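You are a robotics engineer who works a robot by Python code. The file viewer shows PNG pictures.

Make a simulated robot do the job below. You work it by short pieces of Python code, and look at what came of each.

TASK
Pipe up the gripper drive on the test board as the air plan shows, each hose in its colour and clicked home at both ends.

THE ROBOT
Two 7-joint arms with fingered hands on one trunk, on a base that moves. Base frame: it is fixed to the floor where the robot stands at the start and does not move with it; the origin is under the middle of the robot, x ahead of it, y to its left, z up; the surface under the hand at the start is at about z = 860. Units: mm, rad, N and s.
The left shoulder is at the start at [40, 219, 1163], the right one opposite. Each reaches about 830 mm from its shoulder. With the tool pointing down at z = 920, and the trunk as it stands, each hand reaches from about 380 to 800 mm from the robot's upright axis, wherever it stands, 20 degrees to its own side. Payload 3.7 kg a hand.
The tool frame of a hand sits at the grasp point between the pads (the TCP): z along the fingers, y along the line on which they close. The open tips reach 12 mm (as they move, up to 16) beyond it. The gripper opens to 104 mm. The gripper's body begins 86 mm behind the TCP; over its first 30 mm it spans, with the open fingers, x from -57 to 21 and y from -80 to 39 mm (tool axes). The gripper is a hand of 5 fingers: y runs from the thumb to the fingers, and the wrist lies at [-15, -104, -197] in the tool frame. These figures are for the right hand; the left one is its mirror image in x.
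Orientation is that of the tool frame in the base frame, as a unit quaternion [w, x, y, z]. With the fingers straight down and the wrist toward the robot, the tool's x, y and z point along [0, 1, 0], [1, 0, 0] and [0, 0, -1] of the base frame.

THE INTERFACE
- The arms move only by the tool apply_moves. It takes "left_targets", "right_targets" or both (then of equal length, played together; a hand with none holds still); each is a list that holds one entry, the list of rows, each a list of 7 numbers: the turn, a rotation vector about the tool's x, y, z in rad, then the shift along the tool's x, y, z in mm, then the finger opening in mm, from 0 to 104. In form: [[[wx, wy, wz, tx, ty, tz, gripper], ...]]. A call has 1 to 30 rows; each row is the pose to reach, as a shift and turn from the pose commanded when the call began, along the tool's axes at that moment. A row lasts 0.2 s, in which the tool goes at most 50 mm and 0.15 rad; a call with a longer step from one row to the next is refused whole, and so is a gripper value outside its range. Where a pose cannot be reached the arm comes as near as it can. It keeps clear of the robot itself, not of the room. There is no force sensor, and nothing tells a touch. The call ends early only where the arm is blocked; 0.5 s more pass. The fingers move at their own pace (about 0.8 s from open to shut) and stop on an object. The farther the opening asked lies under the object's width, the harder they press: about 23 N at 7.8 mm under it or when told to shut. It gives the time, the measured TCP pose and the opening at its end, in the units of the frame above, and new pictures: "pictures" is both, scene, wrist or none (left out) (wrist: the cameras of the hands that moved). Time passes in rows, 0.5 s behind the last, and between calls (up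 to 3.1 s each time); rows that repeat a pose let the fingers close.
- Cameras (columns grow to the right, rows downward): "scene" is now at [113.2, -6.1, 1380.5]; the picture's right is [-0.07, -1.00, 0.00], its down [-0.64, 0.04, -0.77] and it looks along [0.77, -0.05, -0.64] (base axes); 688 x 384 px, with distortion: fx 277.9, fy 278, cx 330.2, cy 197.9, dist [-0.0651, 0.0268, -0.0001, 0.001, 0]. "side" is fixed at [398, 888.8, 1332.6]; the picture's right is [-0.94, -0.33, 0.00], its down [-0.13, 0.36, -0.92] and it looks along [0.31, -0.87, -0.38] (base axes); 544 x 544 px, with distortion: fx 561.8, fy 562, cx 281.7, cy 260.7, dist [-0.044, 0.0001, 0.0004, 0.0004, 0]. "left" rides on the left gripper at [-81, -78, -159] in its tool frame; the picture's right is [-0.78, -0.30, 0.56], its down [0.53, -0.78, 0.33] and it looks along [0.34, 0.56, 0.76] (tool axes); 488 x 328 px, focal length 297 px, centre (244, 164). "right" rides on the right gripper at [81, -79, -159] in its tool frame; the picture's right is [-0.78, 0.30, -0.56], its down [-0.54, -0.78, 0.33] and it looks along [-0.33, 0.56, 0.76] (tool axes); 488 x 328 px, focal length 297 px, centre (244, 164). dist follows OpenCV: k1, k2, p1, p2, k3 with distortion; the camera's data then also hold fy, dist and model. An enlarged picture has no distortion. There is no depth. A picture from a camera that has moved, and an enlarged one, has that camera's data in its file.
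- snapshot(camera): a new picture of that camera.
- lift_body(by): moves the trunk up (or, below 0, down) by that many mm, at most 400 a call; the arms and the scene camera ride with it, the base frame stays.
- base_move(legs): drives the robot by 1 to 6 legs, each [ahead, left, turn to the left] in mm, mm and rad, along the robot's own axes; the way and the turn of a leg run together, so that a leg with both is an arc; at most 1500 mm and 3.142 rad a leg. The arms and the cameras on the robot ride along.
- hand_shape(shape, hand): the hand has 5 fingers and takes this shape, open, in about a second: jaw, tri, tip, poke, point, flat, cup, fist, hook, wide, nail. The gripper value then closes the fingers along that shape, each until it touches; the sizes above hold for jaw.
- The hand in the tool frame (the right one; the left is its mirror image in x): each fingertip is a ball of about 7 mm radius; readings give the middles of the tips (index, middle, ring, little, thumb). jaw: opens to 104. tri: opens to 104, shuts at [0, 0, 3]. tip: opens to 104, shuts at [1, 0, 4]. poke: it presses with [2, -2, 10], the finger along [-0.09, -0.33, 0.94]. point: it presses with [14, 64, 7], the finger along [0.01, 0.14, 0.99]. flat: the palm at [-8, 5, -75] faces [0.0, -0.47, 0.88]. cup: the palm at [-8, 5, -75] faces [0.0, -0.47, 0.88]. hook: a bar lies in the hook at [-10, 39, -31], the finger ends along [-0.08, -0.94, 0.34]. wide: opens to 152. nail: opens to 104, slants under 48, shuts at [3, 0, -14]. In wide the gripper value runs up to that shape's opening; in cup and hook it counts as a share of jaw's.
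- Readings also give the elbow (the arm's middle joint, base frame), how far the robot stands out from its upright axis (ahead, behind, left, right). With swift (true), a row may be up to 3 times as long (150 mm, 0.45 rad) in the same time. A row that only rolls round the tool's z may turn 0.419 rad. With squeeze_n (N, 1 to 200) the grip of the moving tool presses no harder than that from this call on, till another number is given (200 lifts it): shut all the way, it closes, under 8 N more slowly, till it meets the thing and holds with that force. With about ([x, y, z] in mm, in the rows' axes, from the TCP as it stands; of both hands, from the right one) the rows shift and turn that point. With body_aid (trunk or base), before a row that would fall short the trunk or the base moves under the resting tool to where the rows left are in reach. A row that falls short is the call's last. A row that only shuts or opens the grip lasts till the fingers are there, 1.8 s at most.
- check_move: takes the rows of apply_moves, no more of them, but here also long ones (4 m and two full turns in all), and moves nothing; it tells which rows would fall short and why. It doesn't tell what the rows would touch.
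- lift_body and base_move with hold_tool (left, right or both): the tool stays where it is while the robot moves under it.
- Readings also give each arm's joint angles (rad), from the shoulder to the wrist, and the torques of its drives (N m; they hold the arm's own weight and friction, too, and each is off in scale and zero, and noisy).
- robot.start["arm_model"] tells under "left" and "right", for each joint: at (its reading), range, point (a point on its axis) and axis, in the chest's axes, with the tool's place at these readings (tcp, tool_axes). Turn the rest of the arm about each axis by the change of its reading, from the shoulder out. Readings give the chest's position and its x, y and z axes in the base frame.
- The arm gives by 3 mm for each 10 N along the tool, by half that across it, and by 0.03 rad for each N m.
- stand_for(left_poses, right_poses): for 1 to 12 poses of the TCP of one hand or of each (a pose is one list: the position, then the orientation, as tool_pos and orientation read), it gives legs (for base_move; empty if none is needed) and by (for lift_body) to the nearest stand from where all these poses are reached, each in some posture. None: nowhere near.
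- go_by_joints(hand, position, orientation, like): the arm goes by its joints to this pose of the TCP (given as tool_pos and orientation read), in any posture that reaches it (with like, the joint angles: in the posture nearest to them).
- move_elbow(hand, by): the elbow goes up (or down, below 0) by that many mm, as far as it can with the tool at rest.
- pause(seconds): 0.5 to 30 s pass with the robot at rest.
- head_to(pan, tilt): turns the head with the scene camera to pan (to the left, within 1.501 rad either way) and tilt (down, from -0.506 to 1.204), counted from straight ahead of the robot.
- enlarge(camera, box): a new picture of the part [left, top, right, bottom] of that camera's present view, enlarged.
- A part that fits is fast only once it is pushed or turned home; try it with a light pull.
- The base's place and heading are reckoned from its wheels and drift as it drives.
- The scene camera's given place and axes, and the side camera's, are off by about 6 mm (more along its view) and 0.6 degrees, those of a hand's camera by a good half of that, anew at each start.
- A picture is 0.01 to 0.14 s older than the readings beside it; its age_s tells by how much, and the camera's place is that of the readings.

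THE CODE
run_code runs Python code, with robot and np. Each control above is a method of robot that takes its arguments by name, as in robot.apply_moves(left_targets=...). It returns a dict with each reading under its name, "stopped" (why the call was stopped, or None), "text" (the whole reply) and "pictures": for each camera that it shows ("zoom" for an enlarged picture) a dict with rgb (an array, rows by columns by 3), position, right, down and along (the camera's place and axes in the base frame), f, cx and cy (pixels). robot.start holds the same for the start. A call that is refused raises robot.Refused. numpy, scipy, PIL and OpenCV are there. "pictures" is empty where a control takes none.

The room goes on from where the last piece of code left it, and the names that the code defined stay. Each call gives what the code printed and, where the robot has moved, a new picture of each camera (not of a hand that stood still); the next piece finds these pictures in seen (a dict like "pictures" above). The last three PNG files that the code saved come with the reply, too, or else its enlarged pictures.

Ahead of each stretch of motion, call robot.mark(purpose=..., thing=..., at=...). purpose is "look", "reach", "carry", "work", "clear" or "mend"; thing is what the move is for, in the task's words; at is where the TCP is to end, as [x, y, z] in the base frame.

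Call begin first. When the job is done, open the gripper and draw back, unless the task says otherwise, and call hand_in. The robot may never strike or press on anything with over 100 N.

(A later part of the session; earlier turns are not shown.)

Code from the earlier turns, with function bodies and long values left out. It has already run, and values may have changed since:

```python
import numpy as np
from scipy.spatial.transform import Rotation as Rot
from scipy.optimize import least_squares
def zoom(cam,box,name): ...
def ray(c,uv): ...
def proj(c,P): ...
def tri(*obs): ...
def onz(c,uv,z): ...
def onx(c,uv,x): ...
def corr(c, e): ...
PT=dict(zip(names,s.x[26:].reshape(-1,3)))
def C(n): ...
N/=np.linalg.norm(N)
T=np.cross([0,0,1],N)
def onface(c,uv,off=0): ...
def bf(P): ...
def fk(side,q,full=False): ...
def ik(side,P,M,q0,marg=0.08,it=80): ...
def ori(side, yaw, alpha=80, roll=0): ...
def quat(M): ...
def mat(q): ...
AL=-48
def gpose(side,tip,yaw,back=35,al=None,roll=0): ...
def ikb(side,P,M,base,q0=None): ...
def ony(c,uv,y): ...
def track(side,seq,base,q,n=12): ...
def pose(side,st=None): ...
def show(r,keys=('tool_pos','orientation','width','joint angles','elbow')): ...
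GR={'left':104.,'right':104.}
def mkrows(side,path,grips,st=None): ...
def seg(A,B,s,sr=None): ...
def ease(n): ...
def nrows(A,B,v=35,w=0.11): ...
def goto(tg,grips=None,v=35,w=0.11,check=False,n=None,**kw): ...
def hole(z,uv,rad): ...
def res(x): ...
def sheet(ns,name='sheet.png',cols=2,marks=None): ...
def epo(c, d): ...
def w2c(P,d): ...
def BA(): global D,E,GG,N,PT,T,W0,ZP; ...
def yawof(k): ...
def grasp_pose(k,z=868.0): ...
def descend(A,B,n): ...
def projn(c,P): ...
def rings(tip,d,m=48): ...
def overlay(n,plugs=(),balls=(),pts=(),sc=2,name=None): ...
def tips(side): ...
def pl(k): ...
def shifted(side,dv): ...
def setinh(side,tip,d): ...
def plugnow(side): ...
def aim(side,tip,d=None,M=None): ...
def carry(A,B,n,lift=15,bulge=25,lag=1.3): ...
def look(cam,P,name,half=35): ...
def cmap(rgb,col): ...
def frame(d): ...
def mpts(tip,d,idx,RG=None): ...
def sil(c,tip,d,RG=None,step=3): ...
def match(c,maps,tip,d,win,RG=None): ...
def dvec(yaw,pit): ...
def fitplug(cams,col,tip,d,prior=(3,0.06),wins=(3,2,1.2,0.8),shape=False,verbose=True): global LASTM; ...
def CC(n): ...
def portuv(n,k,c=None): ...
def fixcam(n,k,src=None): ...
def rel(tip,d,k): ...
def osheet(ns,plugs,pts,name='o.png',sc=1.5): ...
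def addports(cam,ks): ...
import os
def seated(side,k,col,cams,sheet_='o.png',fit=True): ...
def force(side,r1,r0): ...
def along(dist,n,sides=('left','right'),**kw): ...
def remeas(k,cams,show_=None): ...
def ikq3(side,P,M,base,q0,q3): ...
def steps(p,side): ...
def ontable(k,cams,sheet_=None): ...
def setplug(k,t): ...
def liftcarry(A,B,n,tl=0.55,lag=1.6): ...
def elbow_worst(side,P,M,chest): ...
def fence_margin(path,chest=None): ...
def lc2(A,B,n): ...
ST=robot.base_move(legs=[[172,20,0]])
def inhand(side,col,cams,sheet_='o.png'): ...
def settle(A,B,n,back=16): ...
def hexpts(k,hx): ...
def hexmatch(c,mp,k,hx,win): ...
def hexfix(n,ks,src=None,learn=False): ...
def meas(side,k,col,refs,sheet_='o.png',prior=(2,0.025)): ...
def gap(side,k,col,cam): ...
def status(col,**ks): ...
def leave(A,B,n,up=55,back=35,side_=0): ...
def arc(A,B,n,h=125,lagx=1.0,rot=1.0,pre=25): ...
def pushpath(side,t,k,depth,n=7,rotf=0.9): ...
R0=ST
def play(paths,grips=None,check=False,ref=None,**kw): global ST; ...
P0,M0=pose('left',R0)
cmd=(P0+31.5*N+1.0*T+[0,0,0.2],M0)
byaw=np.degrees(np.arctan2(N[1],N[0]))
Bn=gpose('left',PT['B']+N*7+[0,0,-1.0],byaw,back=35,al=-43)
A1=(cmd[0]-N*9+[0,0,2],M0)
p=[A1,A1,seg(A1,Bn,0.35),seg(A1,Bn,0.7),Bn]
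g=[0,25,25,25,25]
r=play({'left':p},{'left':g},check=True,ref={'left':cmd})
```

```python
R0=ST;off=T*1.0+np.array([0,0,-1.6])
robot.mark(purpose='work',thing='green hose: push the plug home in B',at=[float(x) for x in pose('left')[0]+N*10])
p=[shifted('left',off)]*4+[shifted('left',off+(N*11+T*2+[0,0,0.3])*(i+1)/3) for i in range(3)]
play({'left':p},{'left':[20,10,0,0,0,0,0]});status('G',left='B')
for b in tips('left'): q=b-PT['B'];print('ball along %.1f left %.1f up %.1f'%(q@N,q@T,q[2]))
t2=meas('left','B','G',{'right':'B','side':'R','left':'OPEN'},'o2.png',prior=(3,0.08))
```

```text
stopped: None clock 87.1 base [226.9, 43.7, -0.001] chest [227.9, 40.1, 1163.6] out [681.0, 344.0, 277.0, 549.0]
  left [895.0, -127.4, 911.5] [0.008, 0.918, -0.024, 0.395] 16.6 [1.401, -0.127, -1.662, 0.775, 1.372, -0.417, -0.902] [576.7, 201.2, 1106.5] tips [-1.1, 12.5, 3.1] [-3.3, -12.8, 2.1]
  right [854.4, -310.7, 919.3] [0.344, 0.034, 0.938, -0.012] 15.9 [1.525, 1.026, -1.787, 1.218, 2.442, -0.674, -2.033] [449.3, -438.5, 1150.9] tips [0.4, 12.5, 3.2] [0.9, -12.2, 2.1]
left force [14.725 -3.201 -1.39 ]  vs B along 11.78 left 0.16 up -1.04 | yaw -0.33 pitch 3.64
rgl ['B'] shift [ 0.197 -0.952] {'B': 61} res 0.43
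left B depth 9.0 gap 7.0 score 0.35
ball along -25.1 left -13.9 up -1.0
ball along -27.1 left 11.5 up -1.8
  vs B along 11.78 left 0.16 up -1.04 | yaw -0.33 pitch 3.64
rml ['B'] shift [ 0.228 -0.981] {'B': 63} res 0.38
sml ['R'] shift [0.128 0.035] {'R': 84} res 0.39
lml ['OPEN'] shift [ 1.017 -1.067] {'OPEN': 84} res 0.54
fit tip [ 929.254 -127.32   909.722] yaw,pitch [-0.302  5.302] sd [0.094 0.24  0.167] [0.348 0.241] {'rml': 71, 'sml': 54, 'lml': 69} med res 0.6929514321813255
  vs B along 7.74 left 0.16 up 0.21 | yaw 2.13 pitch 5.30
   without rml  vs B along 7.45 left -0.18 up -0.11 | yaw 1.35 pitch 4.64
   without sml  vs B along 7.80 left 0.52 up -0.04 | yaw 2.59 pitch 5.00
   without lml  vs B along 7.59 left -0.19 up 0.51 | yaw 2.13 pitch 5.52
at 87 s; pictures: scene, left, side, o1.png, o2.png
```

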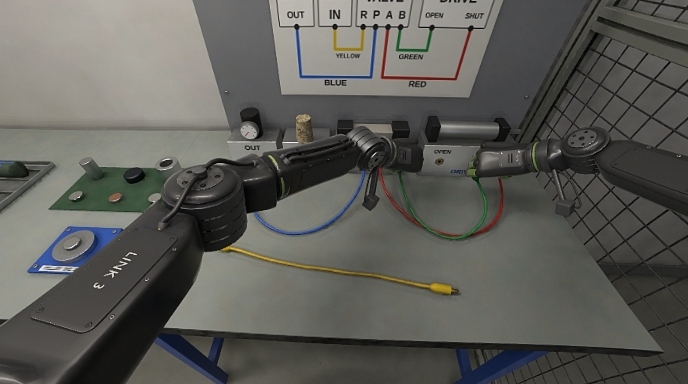

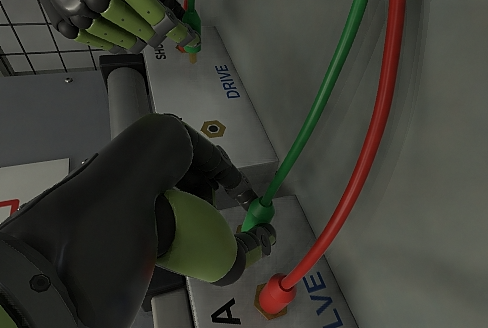

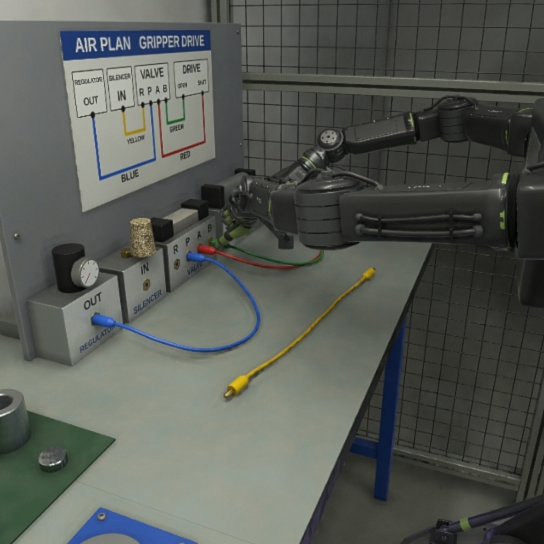

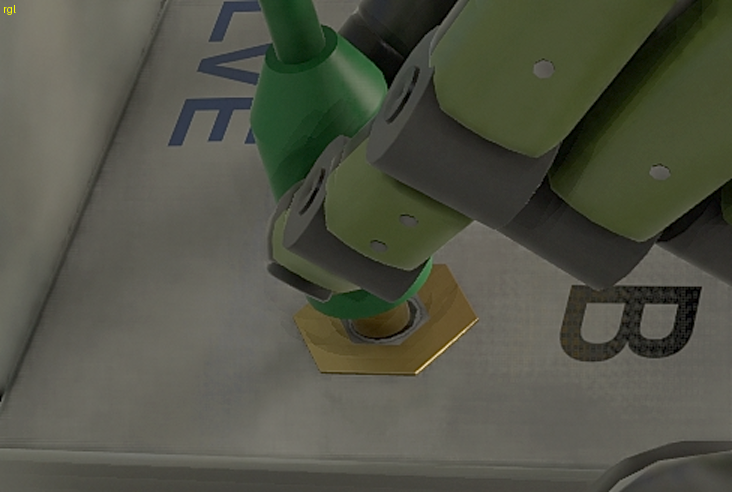

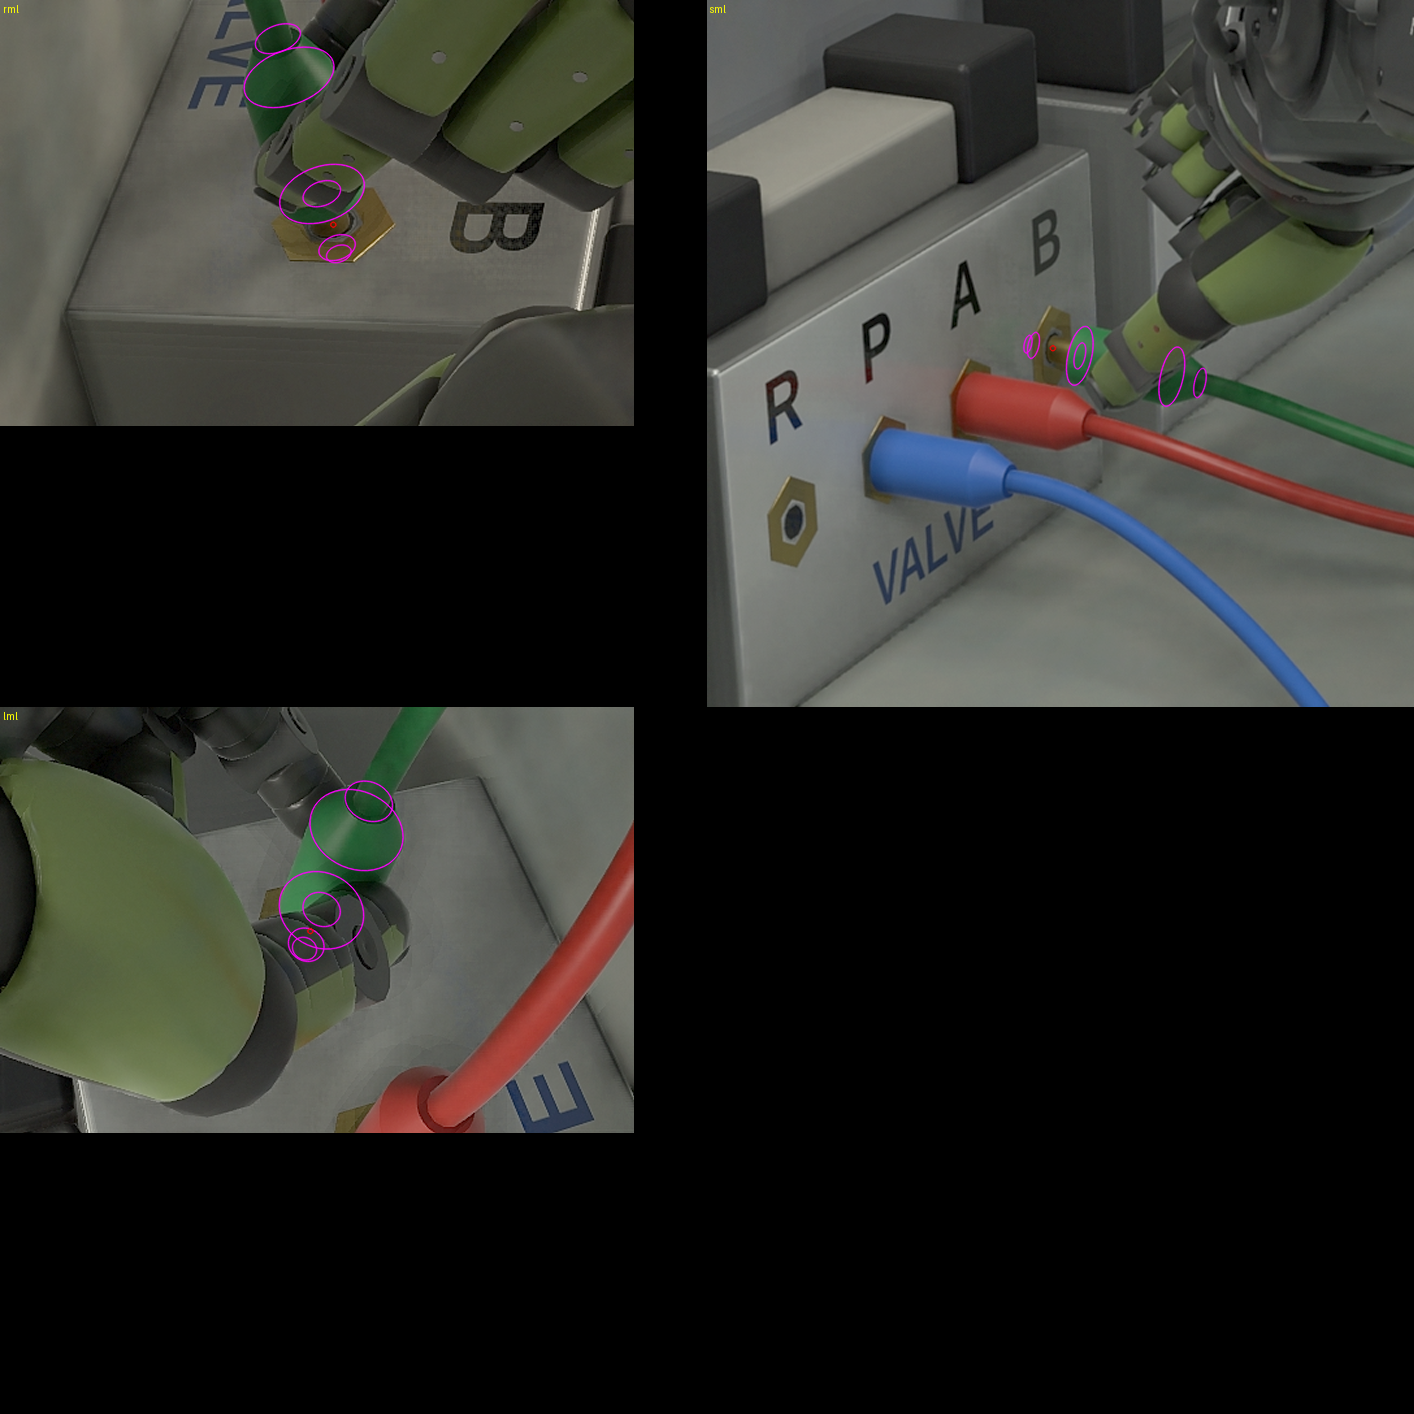

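```python
off=T*1.6+np.array([0,0,3.6])
play({'left':[shifted('left',off*0.5),shifted('left',off)]});status('G',left='B')
t2=meas('left','B','G',{'right':'B','side':'R','left':'OPEN'},'o2.png',prior=(3,0.08))
```

```text
stopped: None clock 87.8 base [227.2, 43.7, -0.001] chest [229.3, 39.6, 1164.3] out [682.0, 343.0, 276.0, 549.0]
  left [895.3, -127.2, 913.5] [0.009, 0.918, -0.024, 0.395] 16.2 [1.405, -0.12, -1.658, 0.784, 1.372, -0.421, -0.901] [576.3, 202.4, 1112.1] tips [-1.4, 11.7, 3.4] [-3.3, -12.8, 2.1]
  right [854.4, -311.1, 919.8] [0.343, 0.034, 0.939, -0.013] 15.9 [1.527, 1.026, -1.787, 1.222, 2.44, -0.674, -2.032] [449.3, -438.5, 1150.9] tips [0.4, 12.5, 3.2] [0.9, -12.2, 2.1]
left force [ 9.742 -0.248  0.933]  vs B along 12.07 left 0.34 up 0.96 | yaw -0.37 pitch 3.64
rgl ['B'] shift [-0.19   1.119] {'B': 60} res 0.42
left B depth 9.5 gap 6.5 score 0.51
  vs B along 12.07 left 0.34 up 0.96 | yaw -0.37 pitch 3.64
rml ['B'] shift [-0.209  1.1  ] {'B': 60} res 0.39
sml ['R'] shift [0.131 0.036] {'R': 84} res 0.41
lml ['OPEN'] shift [ 1.856 -0.519] {'OPEN': 84} res 0.76
fit tip [ 931.165 -126.499  909.561] yaw,pitch [-0.297  3.278] sd [0.118 0.239 0.155] [0.371 0.236] {'rml': 72, 'sml': 47, 'lml': 66} med res 0.6457605837740976
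  vs B along 9.61 left 1.06 up 0.04 | yaw 2.13 pitch 3.28
   without rml  vs B along 8.34 left 2.56 up 1.04 | yaw 2.58 pitch 3.48
   without sml  vs B along 9.70 left 1.25 up -0.06 | yaw 2.35 pitch 3.18
   without lml  vs B along 9.08 left 0.51 up 0.50 | yaw 2.53 pitch 3.64
at 88 s; pictures: scene, side, o1.png, o2.png
```

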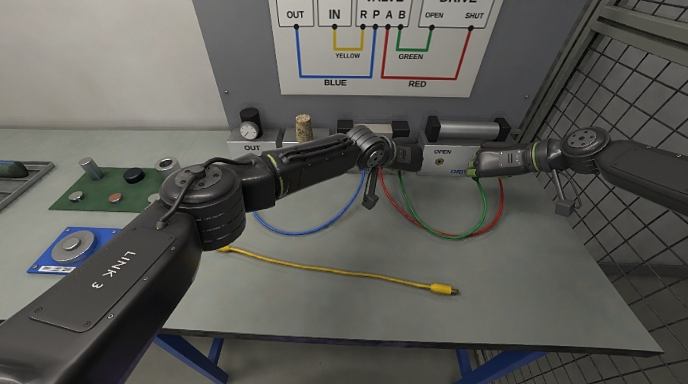

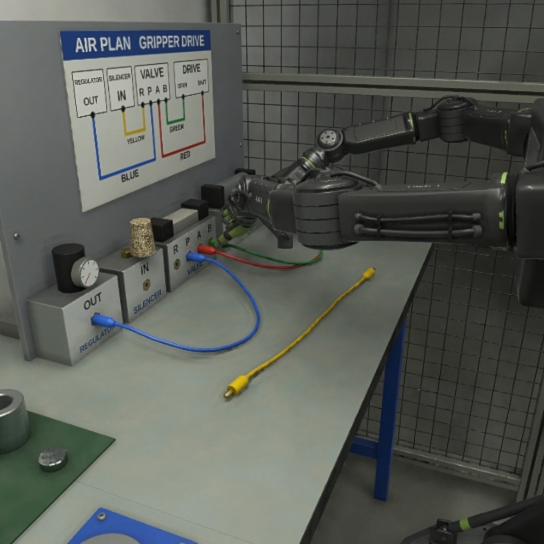

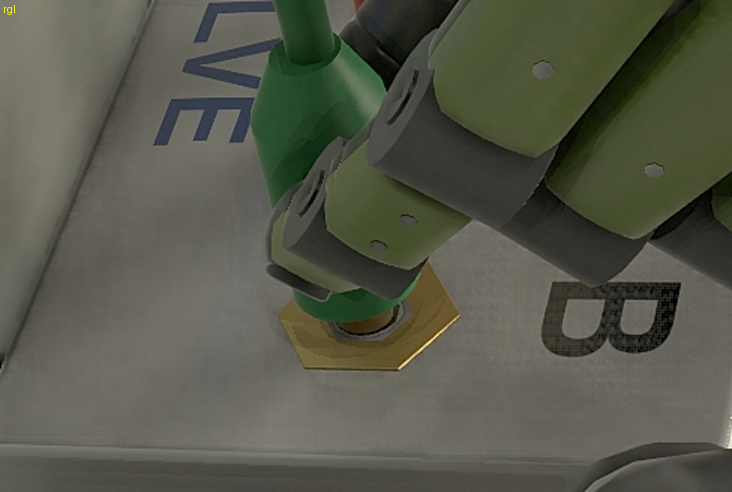

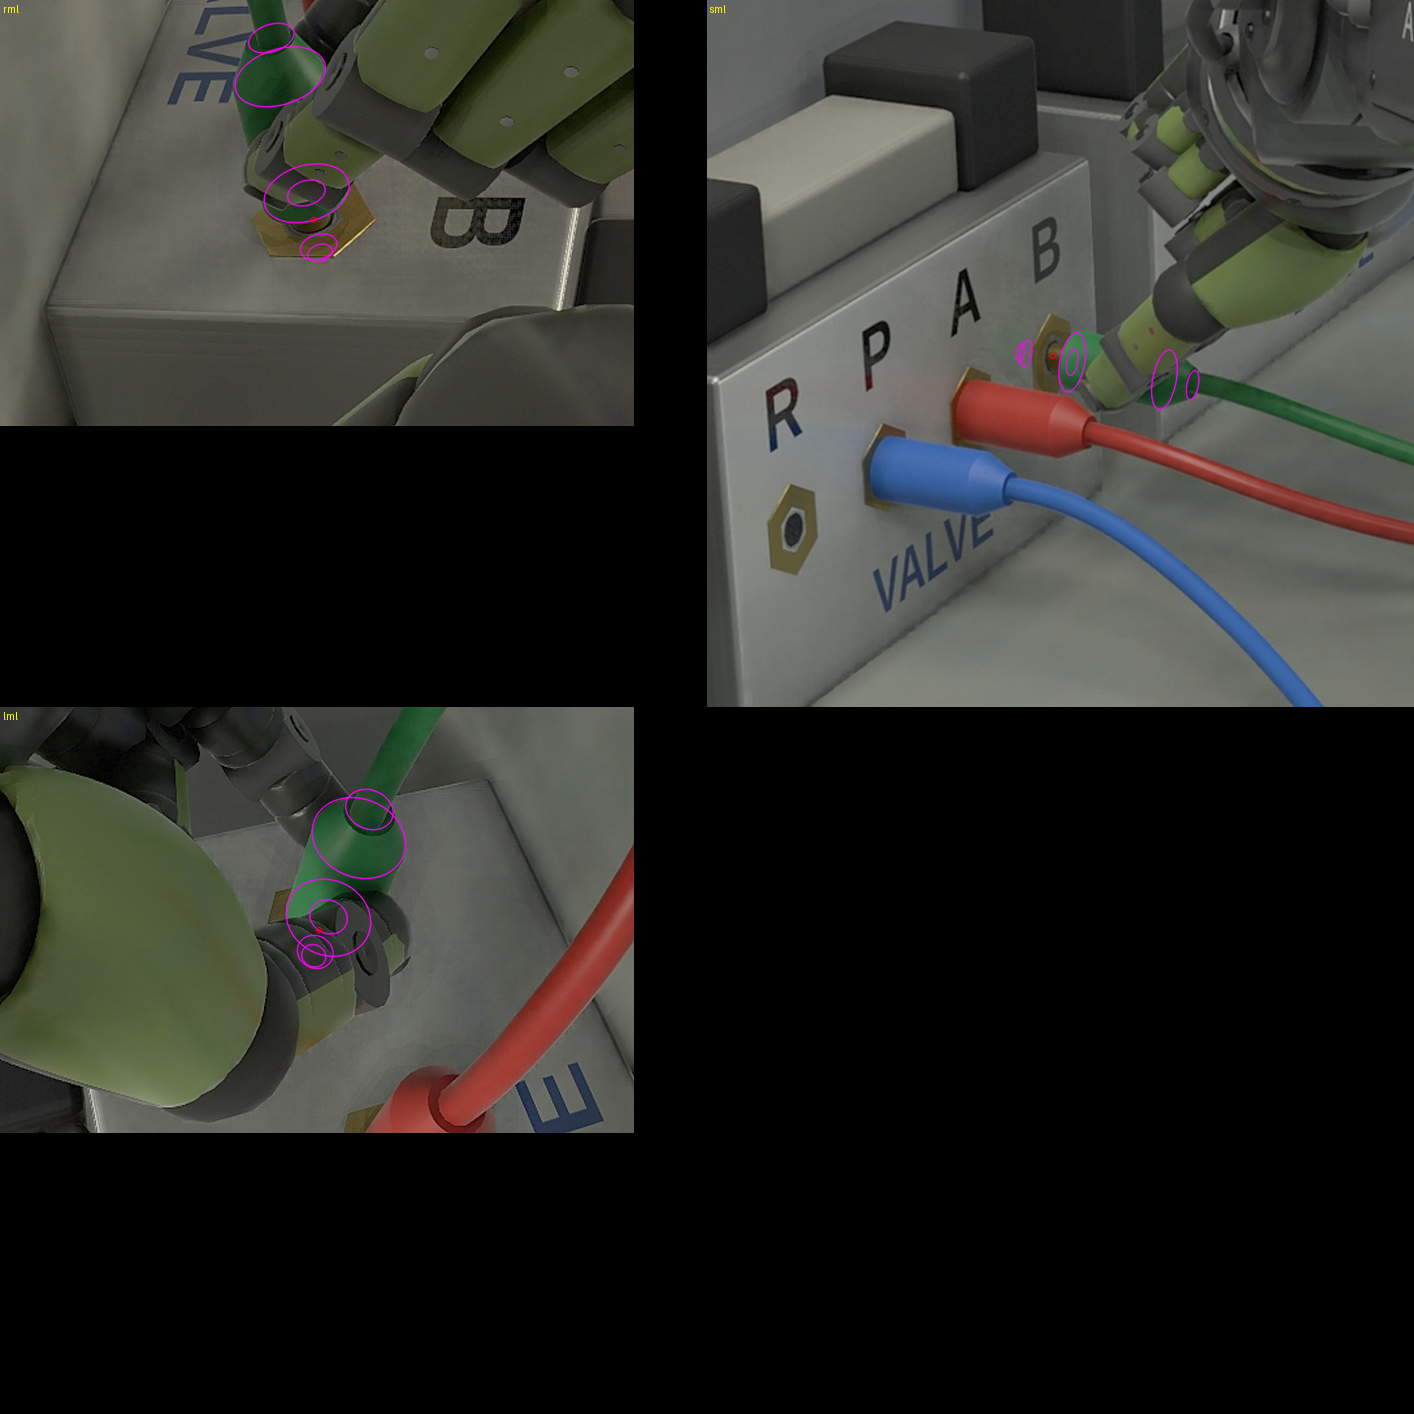

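```python
def pivot(side,c,rv,dv):
    P,M=pose(side);R_=Rot.from_rotvec(rv).as_matrix();return c+R_@(P-c)+dv,R_@M
rv=np.cross(dvec(np.radians(byaw+1.5),np.radians(3.3)),N);c=PT['B']+N*4
p=[pivot('left',c,rv,np.zeros(3))]+[pivot('left',c,rv,(N*7+T*1.0)*(i+1)/2) for i in range(2)]
play({'left':p});status('G',left='B')
t2=meas('left','B','G',{'right':'B','side':'R'},'o2.png',prior=(3,0.08))
```

```text
stopped: None clock 89.0 base [227.1, 43.7, -0.001] chest [229.1, 39.2, 1164.3] out [689.0, 343.0, 278.0, 549.0]
  left [903.4, -125.4, 914.9] [0.016, 0.929, -0.035, 0.369] 16.0 [1.382, -0.166, -1.541, 0.642, 1.573, -0.511, -1.197] [571.7, 188.7, 1106.9] tips [-2.9, 13.6, 2.7] [-2.8, -12.5, 2.0]
  right [854.5, -311.2, 919.6] [0.343, 0.034, 0.939, -0.012] 15.9 [1.525, 1.025, -1.787, 1.22, 2.44, -0.674, -2.032] [449.3, -438.5, 1150.9] tips [0.4, 12.5, 3.2] [0.9, -12.2, 2.1]
left force [12.116 -0.385 -0.034]  vs B along 19.88 left 1.48 up 0.20 | yaw -1.83 pitch 0.41
rgl ['B'] shift [0.168 1.794] {'B': 51} res 0.44
left B depth 14.1 gap 1.9 score 0.86
  vs B along 19.88 left 1.48 up 0.20 | yaw -1.83 pitch 0.41
rml ['B'] shift [0.13  1.797] {'B': 51} res 0.42
sml ['R'] shift [0.139 0.032] {'R': 84} res 0.39
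fit tip [ 935.685 -127.114  909.721] yaw,pitch [-1.705 -0.617] sd [0.128 0.355 0.217] [0.601 0.324] {'rml': 64, 'sml': 40} med res 0.30323830124335516
  vs B along 14.16 left 0.64 up 0.21 | yaw 0.72 pitch -0.62
at 89 s; pictures: scene, left, side, o1.png, o2.png
```

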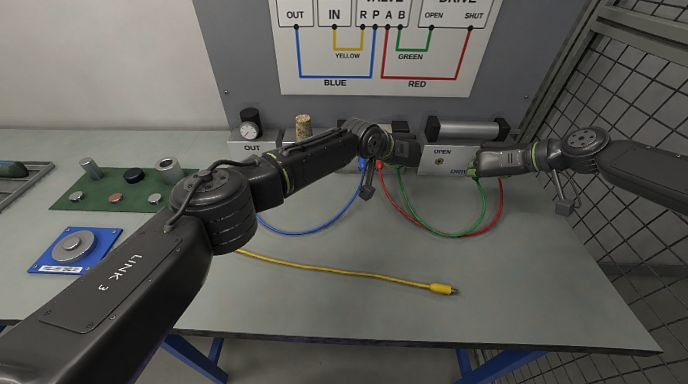

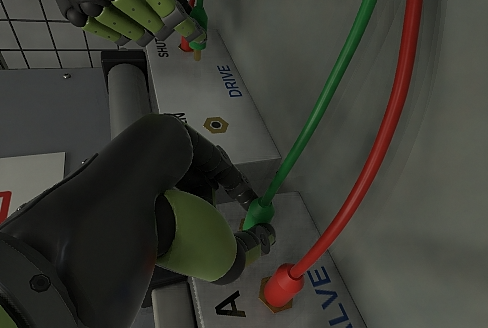

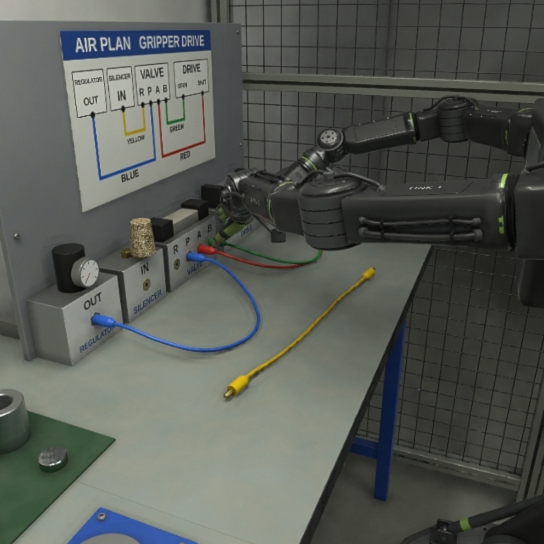

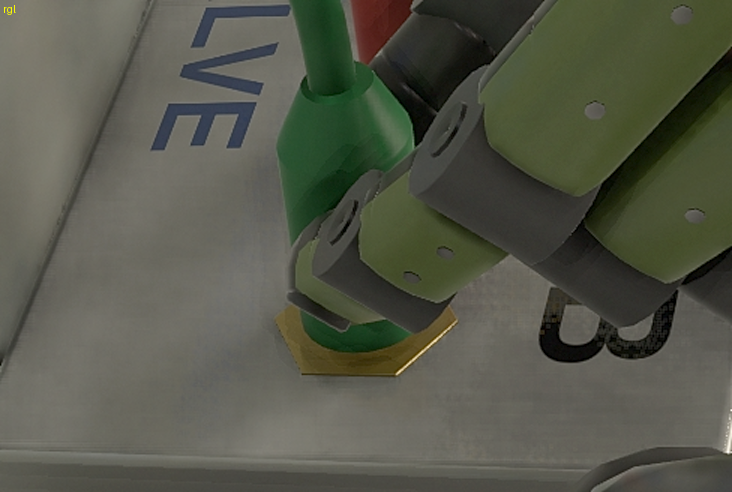

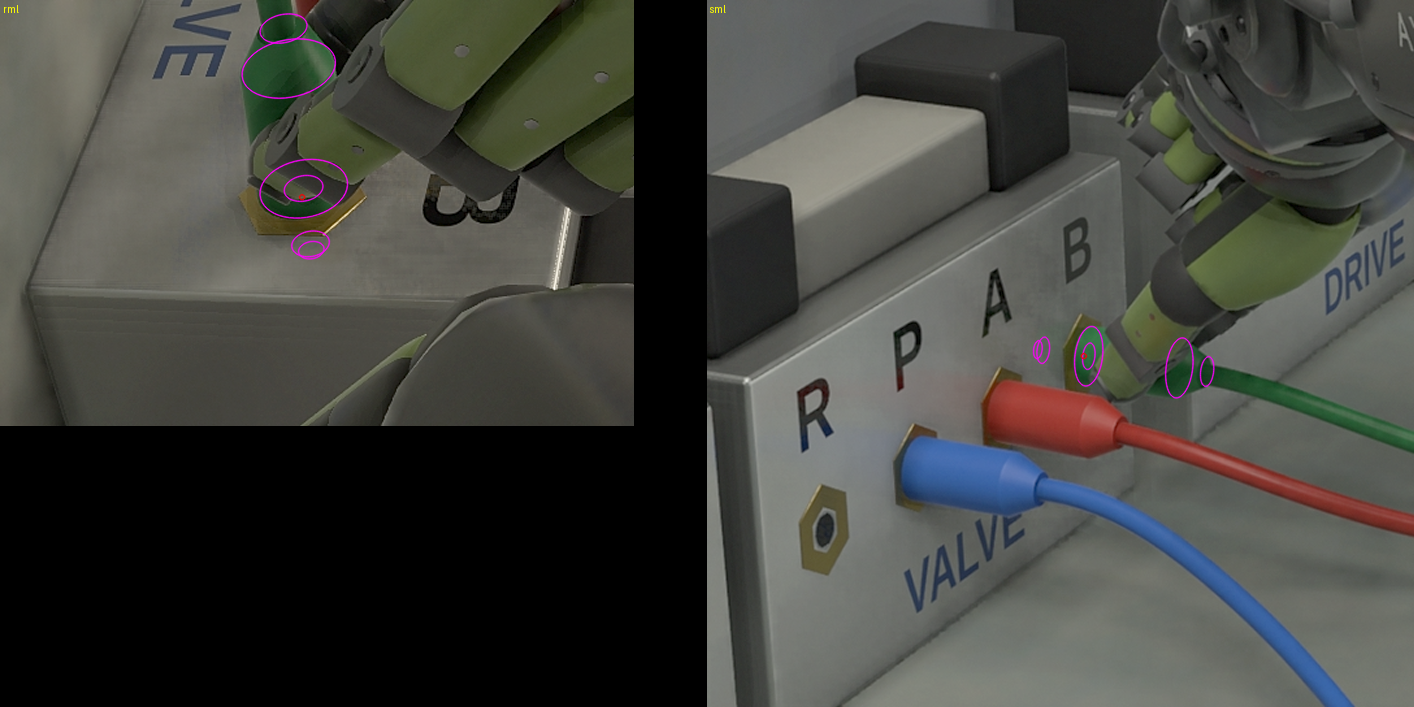

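```python
play({'left':[shifted('left',(N*5.5+T*0.5)*(i+1)/2) for i in range(2)]});status('G',left='B')
```

```text
stopped: None clock 89.6 base [227.0, 43.7, -0.001] chest [226.8, 40.0, 1163.7] out [690.0, 345.0, 280.0, 549.0]
  left [905.3, -126.9, 915.9] [0.016, 0.93, -0.037, 0.367] 16.0 [1.374, -0.194, -1.508, 0.579, 1.607, -0.531, -1.271] [568.7, 181.0, 1100.7] tips [-2.9, 13.6, 2.7] [-4.0, -11.7, 1.9]
  right [853.7, -311.2, 918.8] [0.344, 0.034, 0.938, -0.012] 15.9 [1.525, 1.025, -1.787, 1.218, 2.44, -0.674, -2.032] [449.3, -438.5, 1150.9] tips [0.4, 12.5, 3.2] [0.9, -12.2, 2.1]
left force [19.001 -2.763 -0.645]  vs B along 21.82 left -0.07 up 1.03 | yaw -2.04 pitch 0.16
rgl ['B'] shift [-0.625  0.637] {'B': 45} res 0.51
left B depth 15.6 gap 0.4 score 0.63
at 90 s; pictures: scene, side, o1.png
```

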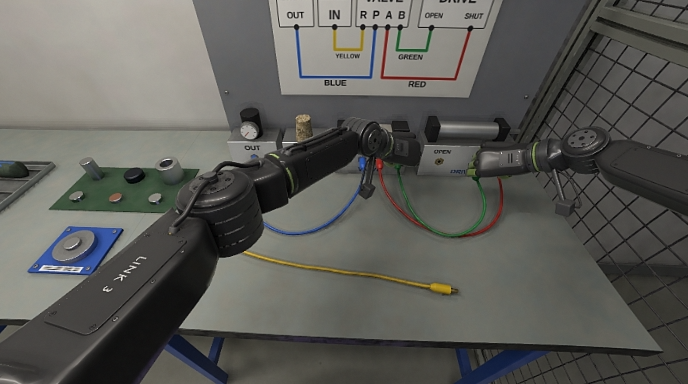

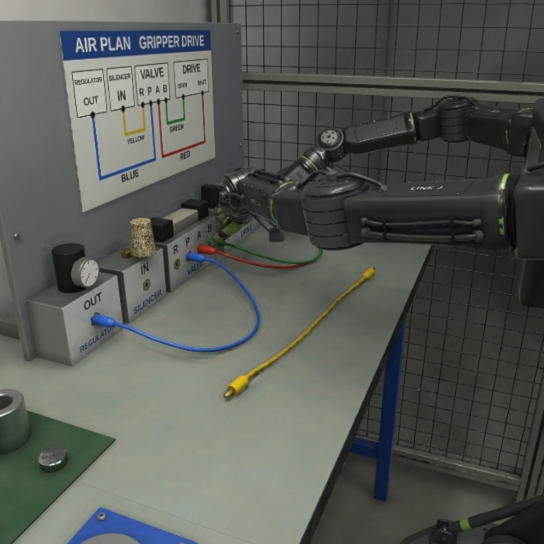

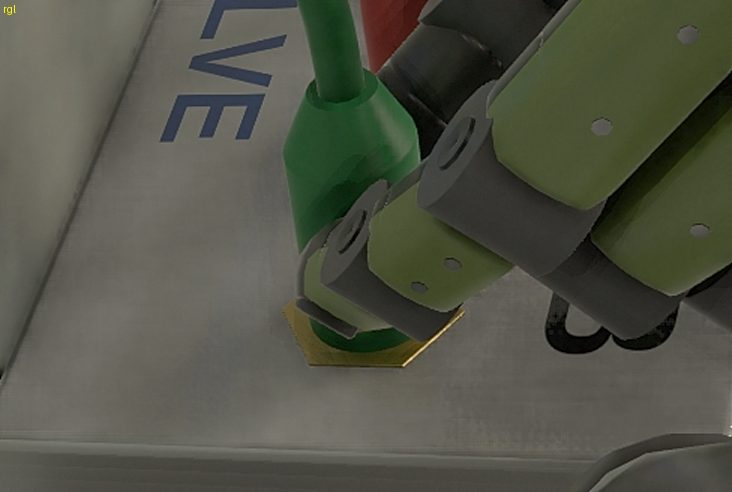

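```python
def depths(cam,ref,items,name='o2.png'):
    out=[];ns=[]
    for k,col in items:
        n={'scene':'h'}.get(cam,cam[0])+'d'+k
        if look(cam,PT[k]-N*18,n,30) is None: continue
        os.remove(n+'.png');rk=ref or k;look(cam,PT[rk],n+'p',20);os.remove(n+'p.png');hexfix(n,[rk],n+'p')
        c=CC(n);maps={'pin':np.zeros(c['rgb'].shape[:2]),'body':cmap(c['rgb'],col)};dep=15.5;ppm=c['f']/((PT[k]-c['position'])@c['along'])
        for w in (2.5,1.5,1.0):
            m=match(c,maps,PT[k]+N*dep,N,max(2,round(w*ppm)))
            f=lambda x:((projn(c,mpts(PT[k]+N*x[0]+[0,0,x[1]],N,m[:,:5]))-m[:,7:9])*m[:,5:7]).sum(1)
            back=(m[:,0]>=4)&(m[:,1]>=4)
            s=least_squares(lambda x:f(x)[back|(m[:,0]!=m[:,1])],[dep,0],loss='cauchy');dep=s.x[0]
        print('   ',k,'depth by the back end %.2f dz %.2f n %d'%(dep,s.x[1],back.sum()));out.append((PT[k]+N*dep+[0,0,s.x[1]],N));ns.append(n)
    return ns,out
ns,out=depths('side','R',[('P','B'),('A','R'),('B','G')]);osheet(ns[-1:],out,[],'o2.png',sc=2)
```

```text
sdP ['R'] shift [0.137 0.034] {'R': 84} res 0.43
    P depth by the back end 14.99 dz -0.03 n 20
sdA ['R'] shift [0.135 0.035] {'R': 84} res 0.41
    A depth by the back end 15.64 dz -0.40 n 18
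sdB ['R'] shift [0.131 0.033] {'R': 84} res 0.39
    B depth by the back end 16.60 dz 0.29 n 16
at 90 s; pictures: o2.png
```

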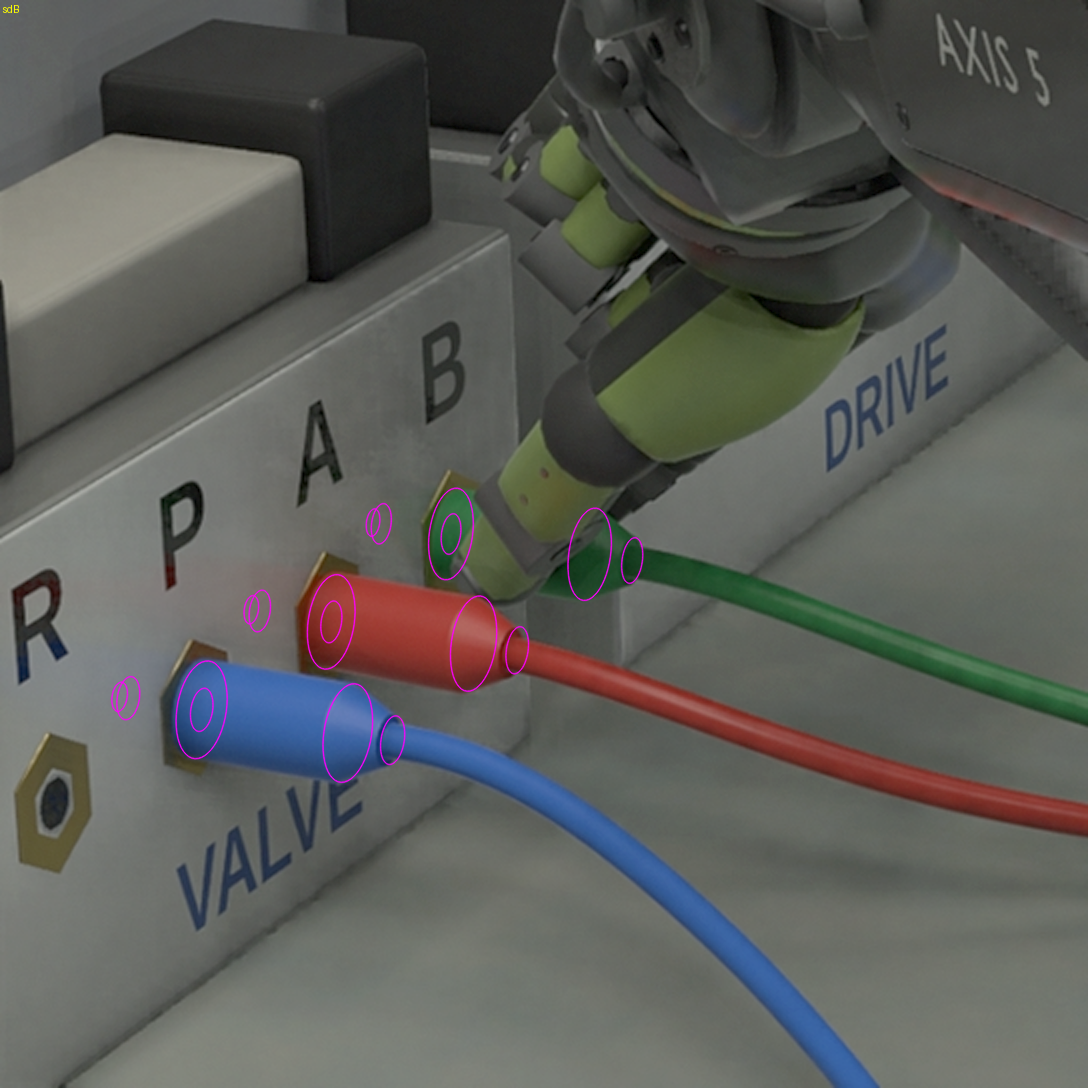

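```python
robot.mark(purpose='work',thing='green hose: light pull at B',at=[float(x) for x in pose('left')[0]-N*2])
play({'left':[shifted('left',(-N*16-T*2.5)*(i+1)/3) for i in range(3)]});status('G',left='B')
ns,out=depths('side','R',[('B','G')])
```

```text
stopped: None clock 90.7 base [227.5, 43.6, -0.001] chest [233.7, 39.5, 1164.3] out [688.0, 341.0, 276.0, 551.0]
  left [901.3, -123.7, 914.5] [0.015, 0.927, -0.032, 0.374] 15.0 [1.396, -0.126, -1.583, 0.735, 1.494, -0.485, -1.068] [576.8, 202.3, 1108.3] tips [-2.2, 14.3, 3.3] [-0.9, -11.1, 1.0]
  right [857.3, -311.5, 918.4] [0.343, 0.035, 0.939, -0.012] 14.9 [1.532, 1.037, -1.791, 1.237, 2.435, -0.667, -2.025] [446.2, -443.0, 1149.4] tips [1.5, 10.9, 3.2] [-1.9, -13.4, 2.5]
left force [-7.602  3.637  2.758]  vs B along 17.76 left 3.33 up 0.21 | yaw -1.47 pitch 1.03
rgl ['B'] shift [ 0.148 -0.906] {'B': 51} res 0.63
left B depth 15.2 gap 0.8 score 0.95
sdB ['R'] shift [0.124 0.029] {'R': 84} res 0.38
    B depth by the back end 16.93 dz 0.11 n 14
at 91 s; pictures: scene, right, left, side, o1.png
```

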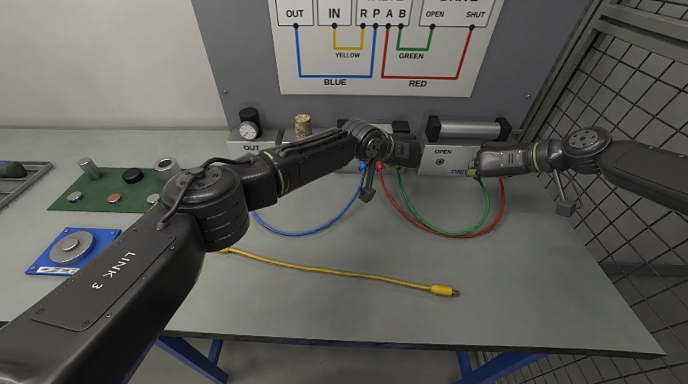

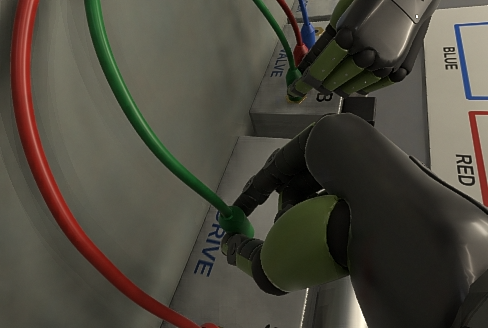

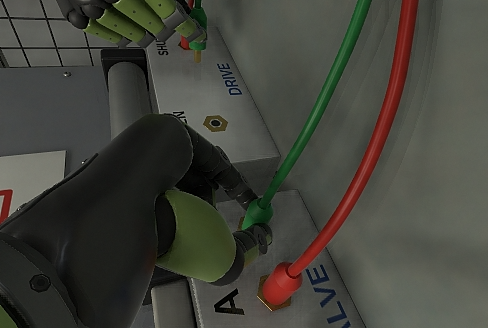

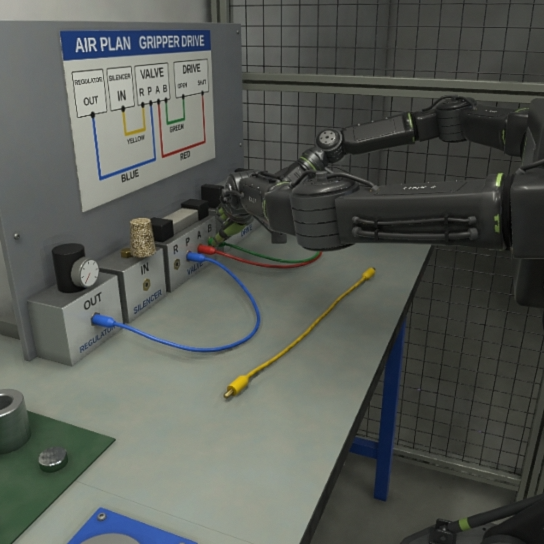

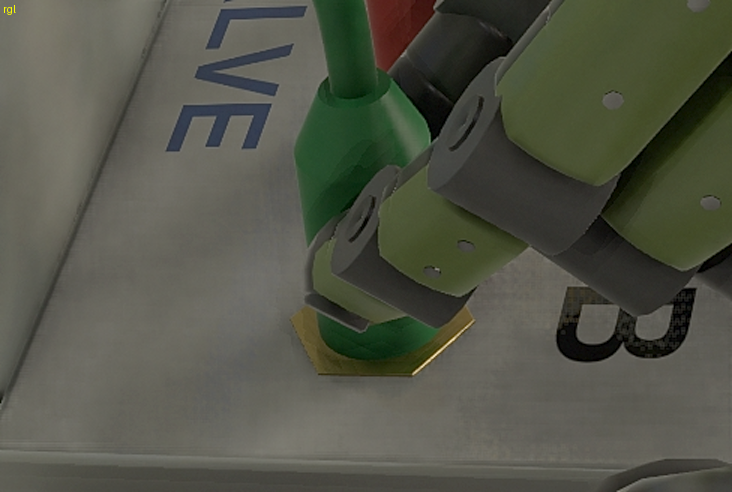

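```python
tr=meas('right','OPEN','G',{'left':'OPEN','right':'B','scene':'OPEN'},'o1.png',prior=(3,0.08))
P,M=pose('right');print(M.T@(tr[0]-P),M.T@tr[1]);print([((b-tr[0])@tr[1],(b-tr[0])-tr[1]*((b-tr[0])@tr[1])) for b in tips('right')])
```

```text
vs OPEN along -18.20 left -74.88 up 3.89 | yaw -1.24 pitch -1.22
lmr ['OPEN'] shift [ 1.026 -0.199] {'OPEN': 84} res 0.69
rmr ['B'] shift [ 0.145 -0.909] {'B': 51} res 0.6
hmr ['OPEN'] shift [0.31  0.745] {'OPEN': 84} res 0.18
fit tip [ 893.172 -310.798  913.273] yaw,pitch [ 2.247 -1.117] sd [0.096 0.203 0.073] [0.327 0.129] {'lmr': 111, 'rmr': 65, 'hmr': 19} med res 0.39911139642947663
  vs OPEN along -20.64 left -71.96 up 3.79 | yaw 4.67 pitch -1.12
   without lmr  vs OPEN along -19.83 left -71.51 up 3.49 | yaw 5.16 pitch -1.42
   without rmr  vs OPEN along -20.73 left -71.91 up 3.80 | yaw 4.59 pitch -1.11
   without hmr  vs OPEN along -20.68 left -71.88 up 3.80 | yaw 4.85 pitch -1.12
[-24.005   3.344  26.948] [-0.747  0.113  0.655]
[(np.float64(-33.75788962133406), array([-0.428, 11.429,  1.072])), (np.float64(-34.42061517766111), array([  0.581, -12.941,   3.75 ]))]
at 91 s; pictures: o1.png
```

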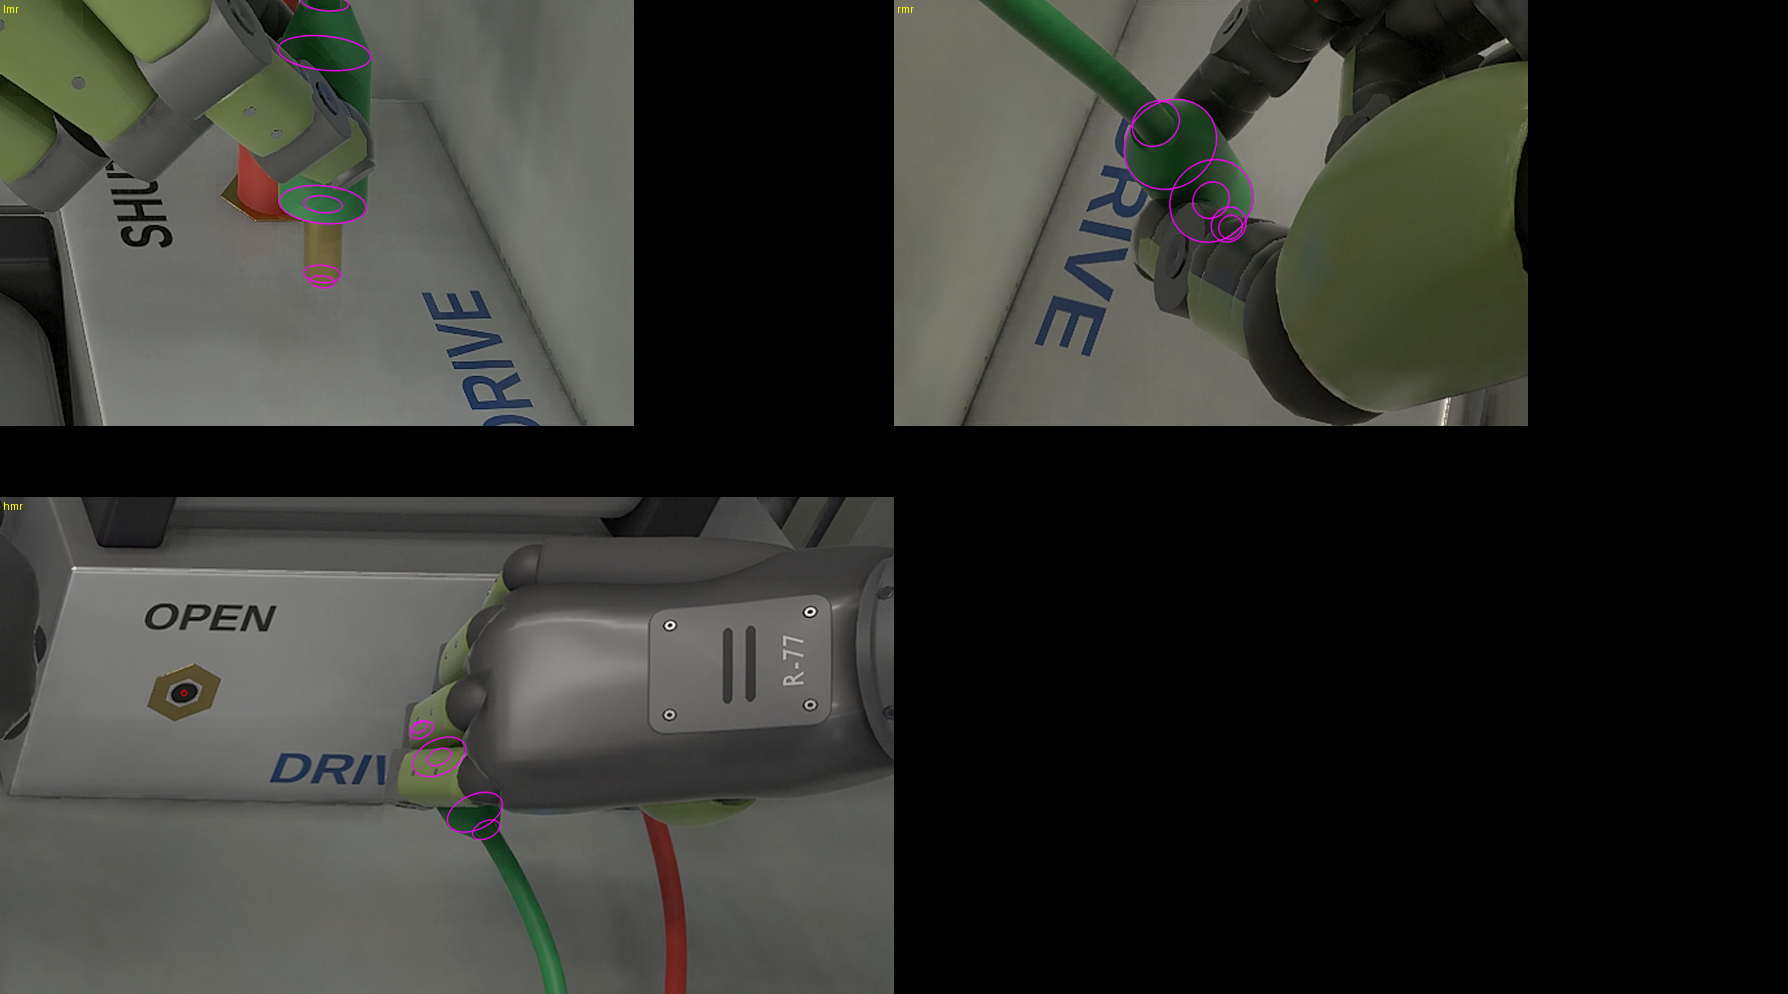

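```python
setinh('right',*tr)
TR=aim('right',PT['OPEN']-N*7,M=pose('right')[1]);A=pose('right');L=pose('left')
LO=(np.array([868,-50,962.]),ori('left',byaw,AL))
pl_=[L];pr_=[A]
for s_ in ease(7):
    c1=L[0]+[-20,0,50];P=(1-s_)**2*L[0]+2*s_*(1-s_)*c1+s_**2*LO[0];pl_.append((P,seg(L,LO,s_)[1]))
    u=min(1,s_/0.85);P,M=seg(A,TR,u);P=P-N*((P-A[0])@N)+N*((TR[0]-A[0])@N)*s_**4;pr_.append((P,M))
print(fence_margin(pr_))
r=play({'left':pl_,'right':pr_},{'left':27},check=True)
if 'every row is in reach' in r['text']:
    robot.mark(purpose='carry',thing='green hose to drive OPEN',at=[float(x) for x in TR[0]])
    play({'left':pl_,'right':pr_},{'left':27})
    tr=meas('right','OPEN','G',{'left':'OPEN','right':'OPEN','side':'OPEN'},'o1.png',prior=(3,0.08))
```

```text
[72, 73, 74, 76, 79, 84, 89, 91]
every row is in reach
left fingertips at the last pose, as now bent (base frame): [[865.0, -64.0, 961.0], [831.0, -46.0, 1014.0], [840.0, -45.0, 1031.0], [845.0, -43.0, 1042.0], [865.0, -39.0, 963.0]]
right fingertips at the last pose, as now bent (base frame): [[874.0, -226.0, 912.0], [839.0, -234.0, 963.0], [847.0, -237.0, 980.0], [852.0, -238.0, 992.0], [872.0, -250.0, 914.0]]
stopped: None clock 93.4 base [227.2, 43.7, -0.001] chest [231.2, 40.1, 1167.0] out [661.0, 340.0, 328.0, 532.0]
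  left [864.8, -50.6, 965.3] [0.006, 0.933, -0.023, 0.358] 28.5 [1.532, 0.197, -1.656, 1.241, 1.321, -0.555, -0.686] [583.7, 302.2, 1152.1] tips [0.2, 20.0, 4.2] [-0.3, -20.4, 3.0]
  right [871.2, -236.8, 914.6] [0.35, 0.069, 0.934, -0.027] 14.9 [1.627, 0.918, -1.967, 1.37, 2.285, -0.389, -1.709] [476.5, -418.1, 1168.1] tips [0.5, 11.3, 2.2] [0.9, -12.8, 1.7]
  vs OPEN along -9.77 left 0.57 up 0.58 | yaw 0.41 pitch -0.18
lmr ['OPEN'] shift [1.135 0.323] {'OPEN': 81} res 0.39
rmr ['OPEN'] shift [-0.713  0.206] {'OPEN': 13} res 0.03
smr ['OPEN'] shift [-0.264 -0.012] {'OPEN': 47} res 0.19
fit tip [ 906.986 -240.044  909.13 ] yaw,pitch [-5.286 -0.865] sd [0.093 0.185 0.099] [0.276 0.157] {'lmr': 81, 'rmr': 59, 'smr': 64} med res 0.47262071159765523
  vs OPEN along -9.83 left -0.69 up -0.35 | yaw -2.86 pitch -0.87
   without lmr  vs OPEN along -9.94 left -0.55 up -0.51 | yaw -2.71 pitch -1.04
   without rmr  vs OPEN along -10.04 left -0.32 up -0.17 | yaw -2.70 pitch -0.75
   without smr  vs OPEN along -9.73 left -0.76 up -0.27 | yaw -2.95 pitch -0.79
at 93 s; pictures: scene, right, left, side, o1.png
```

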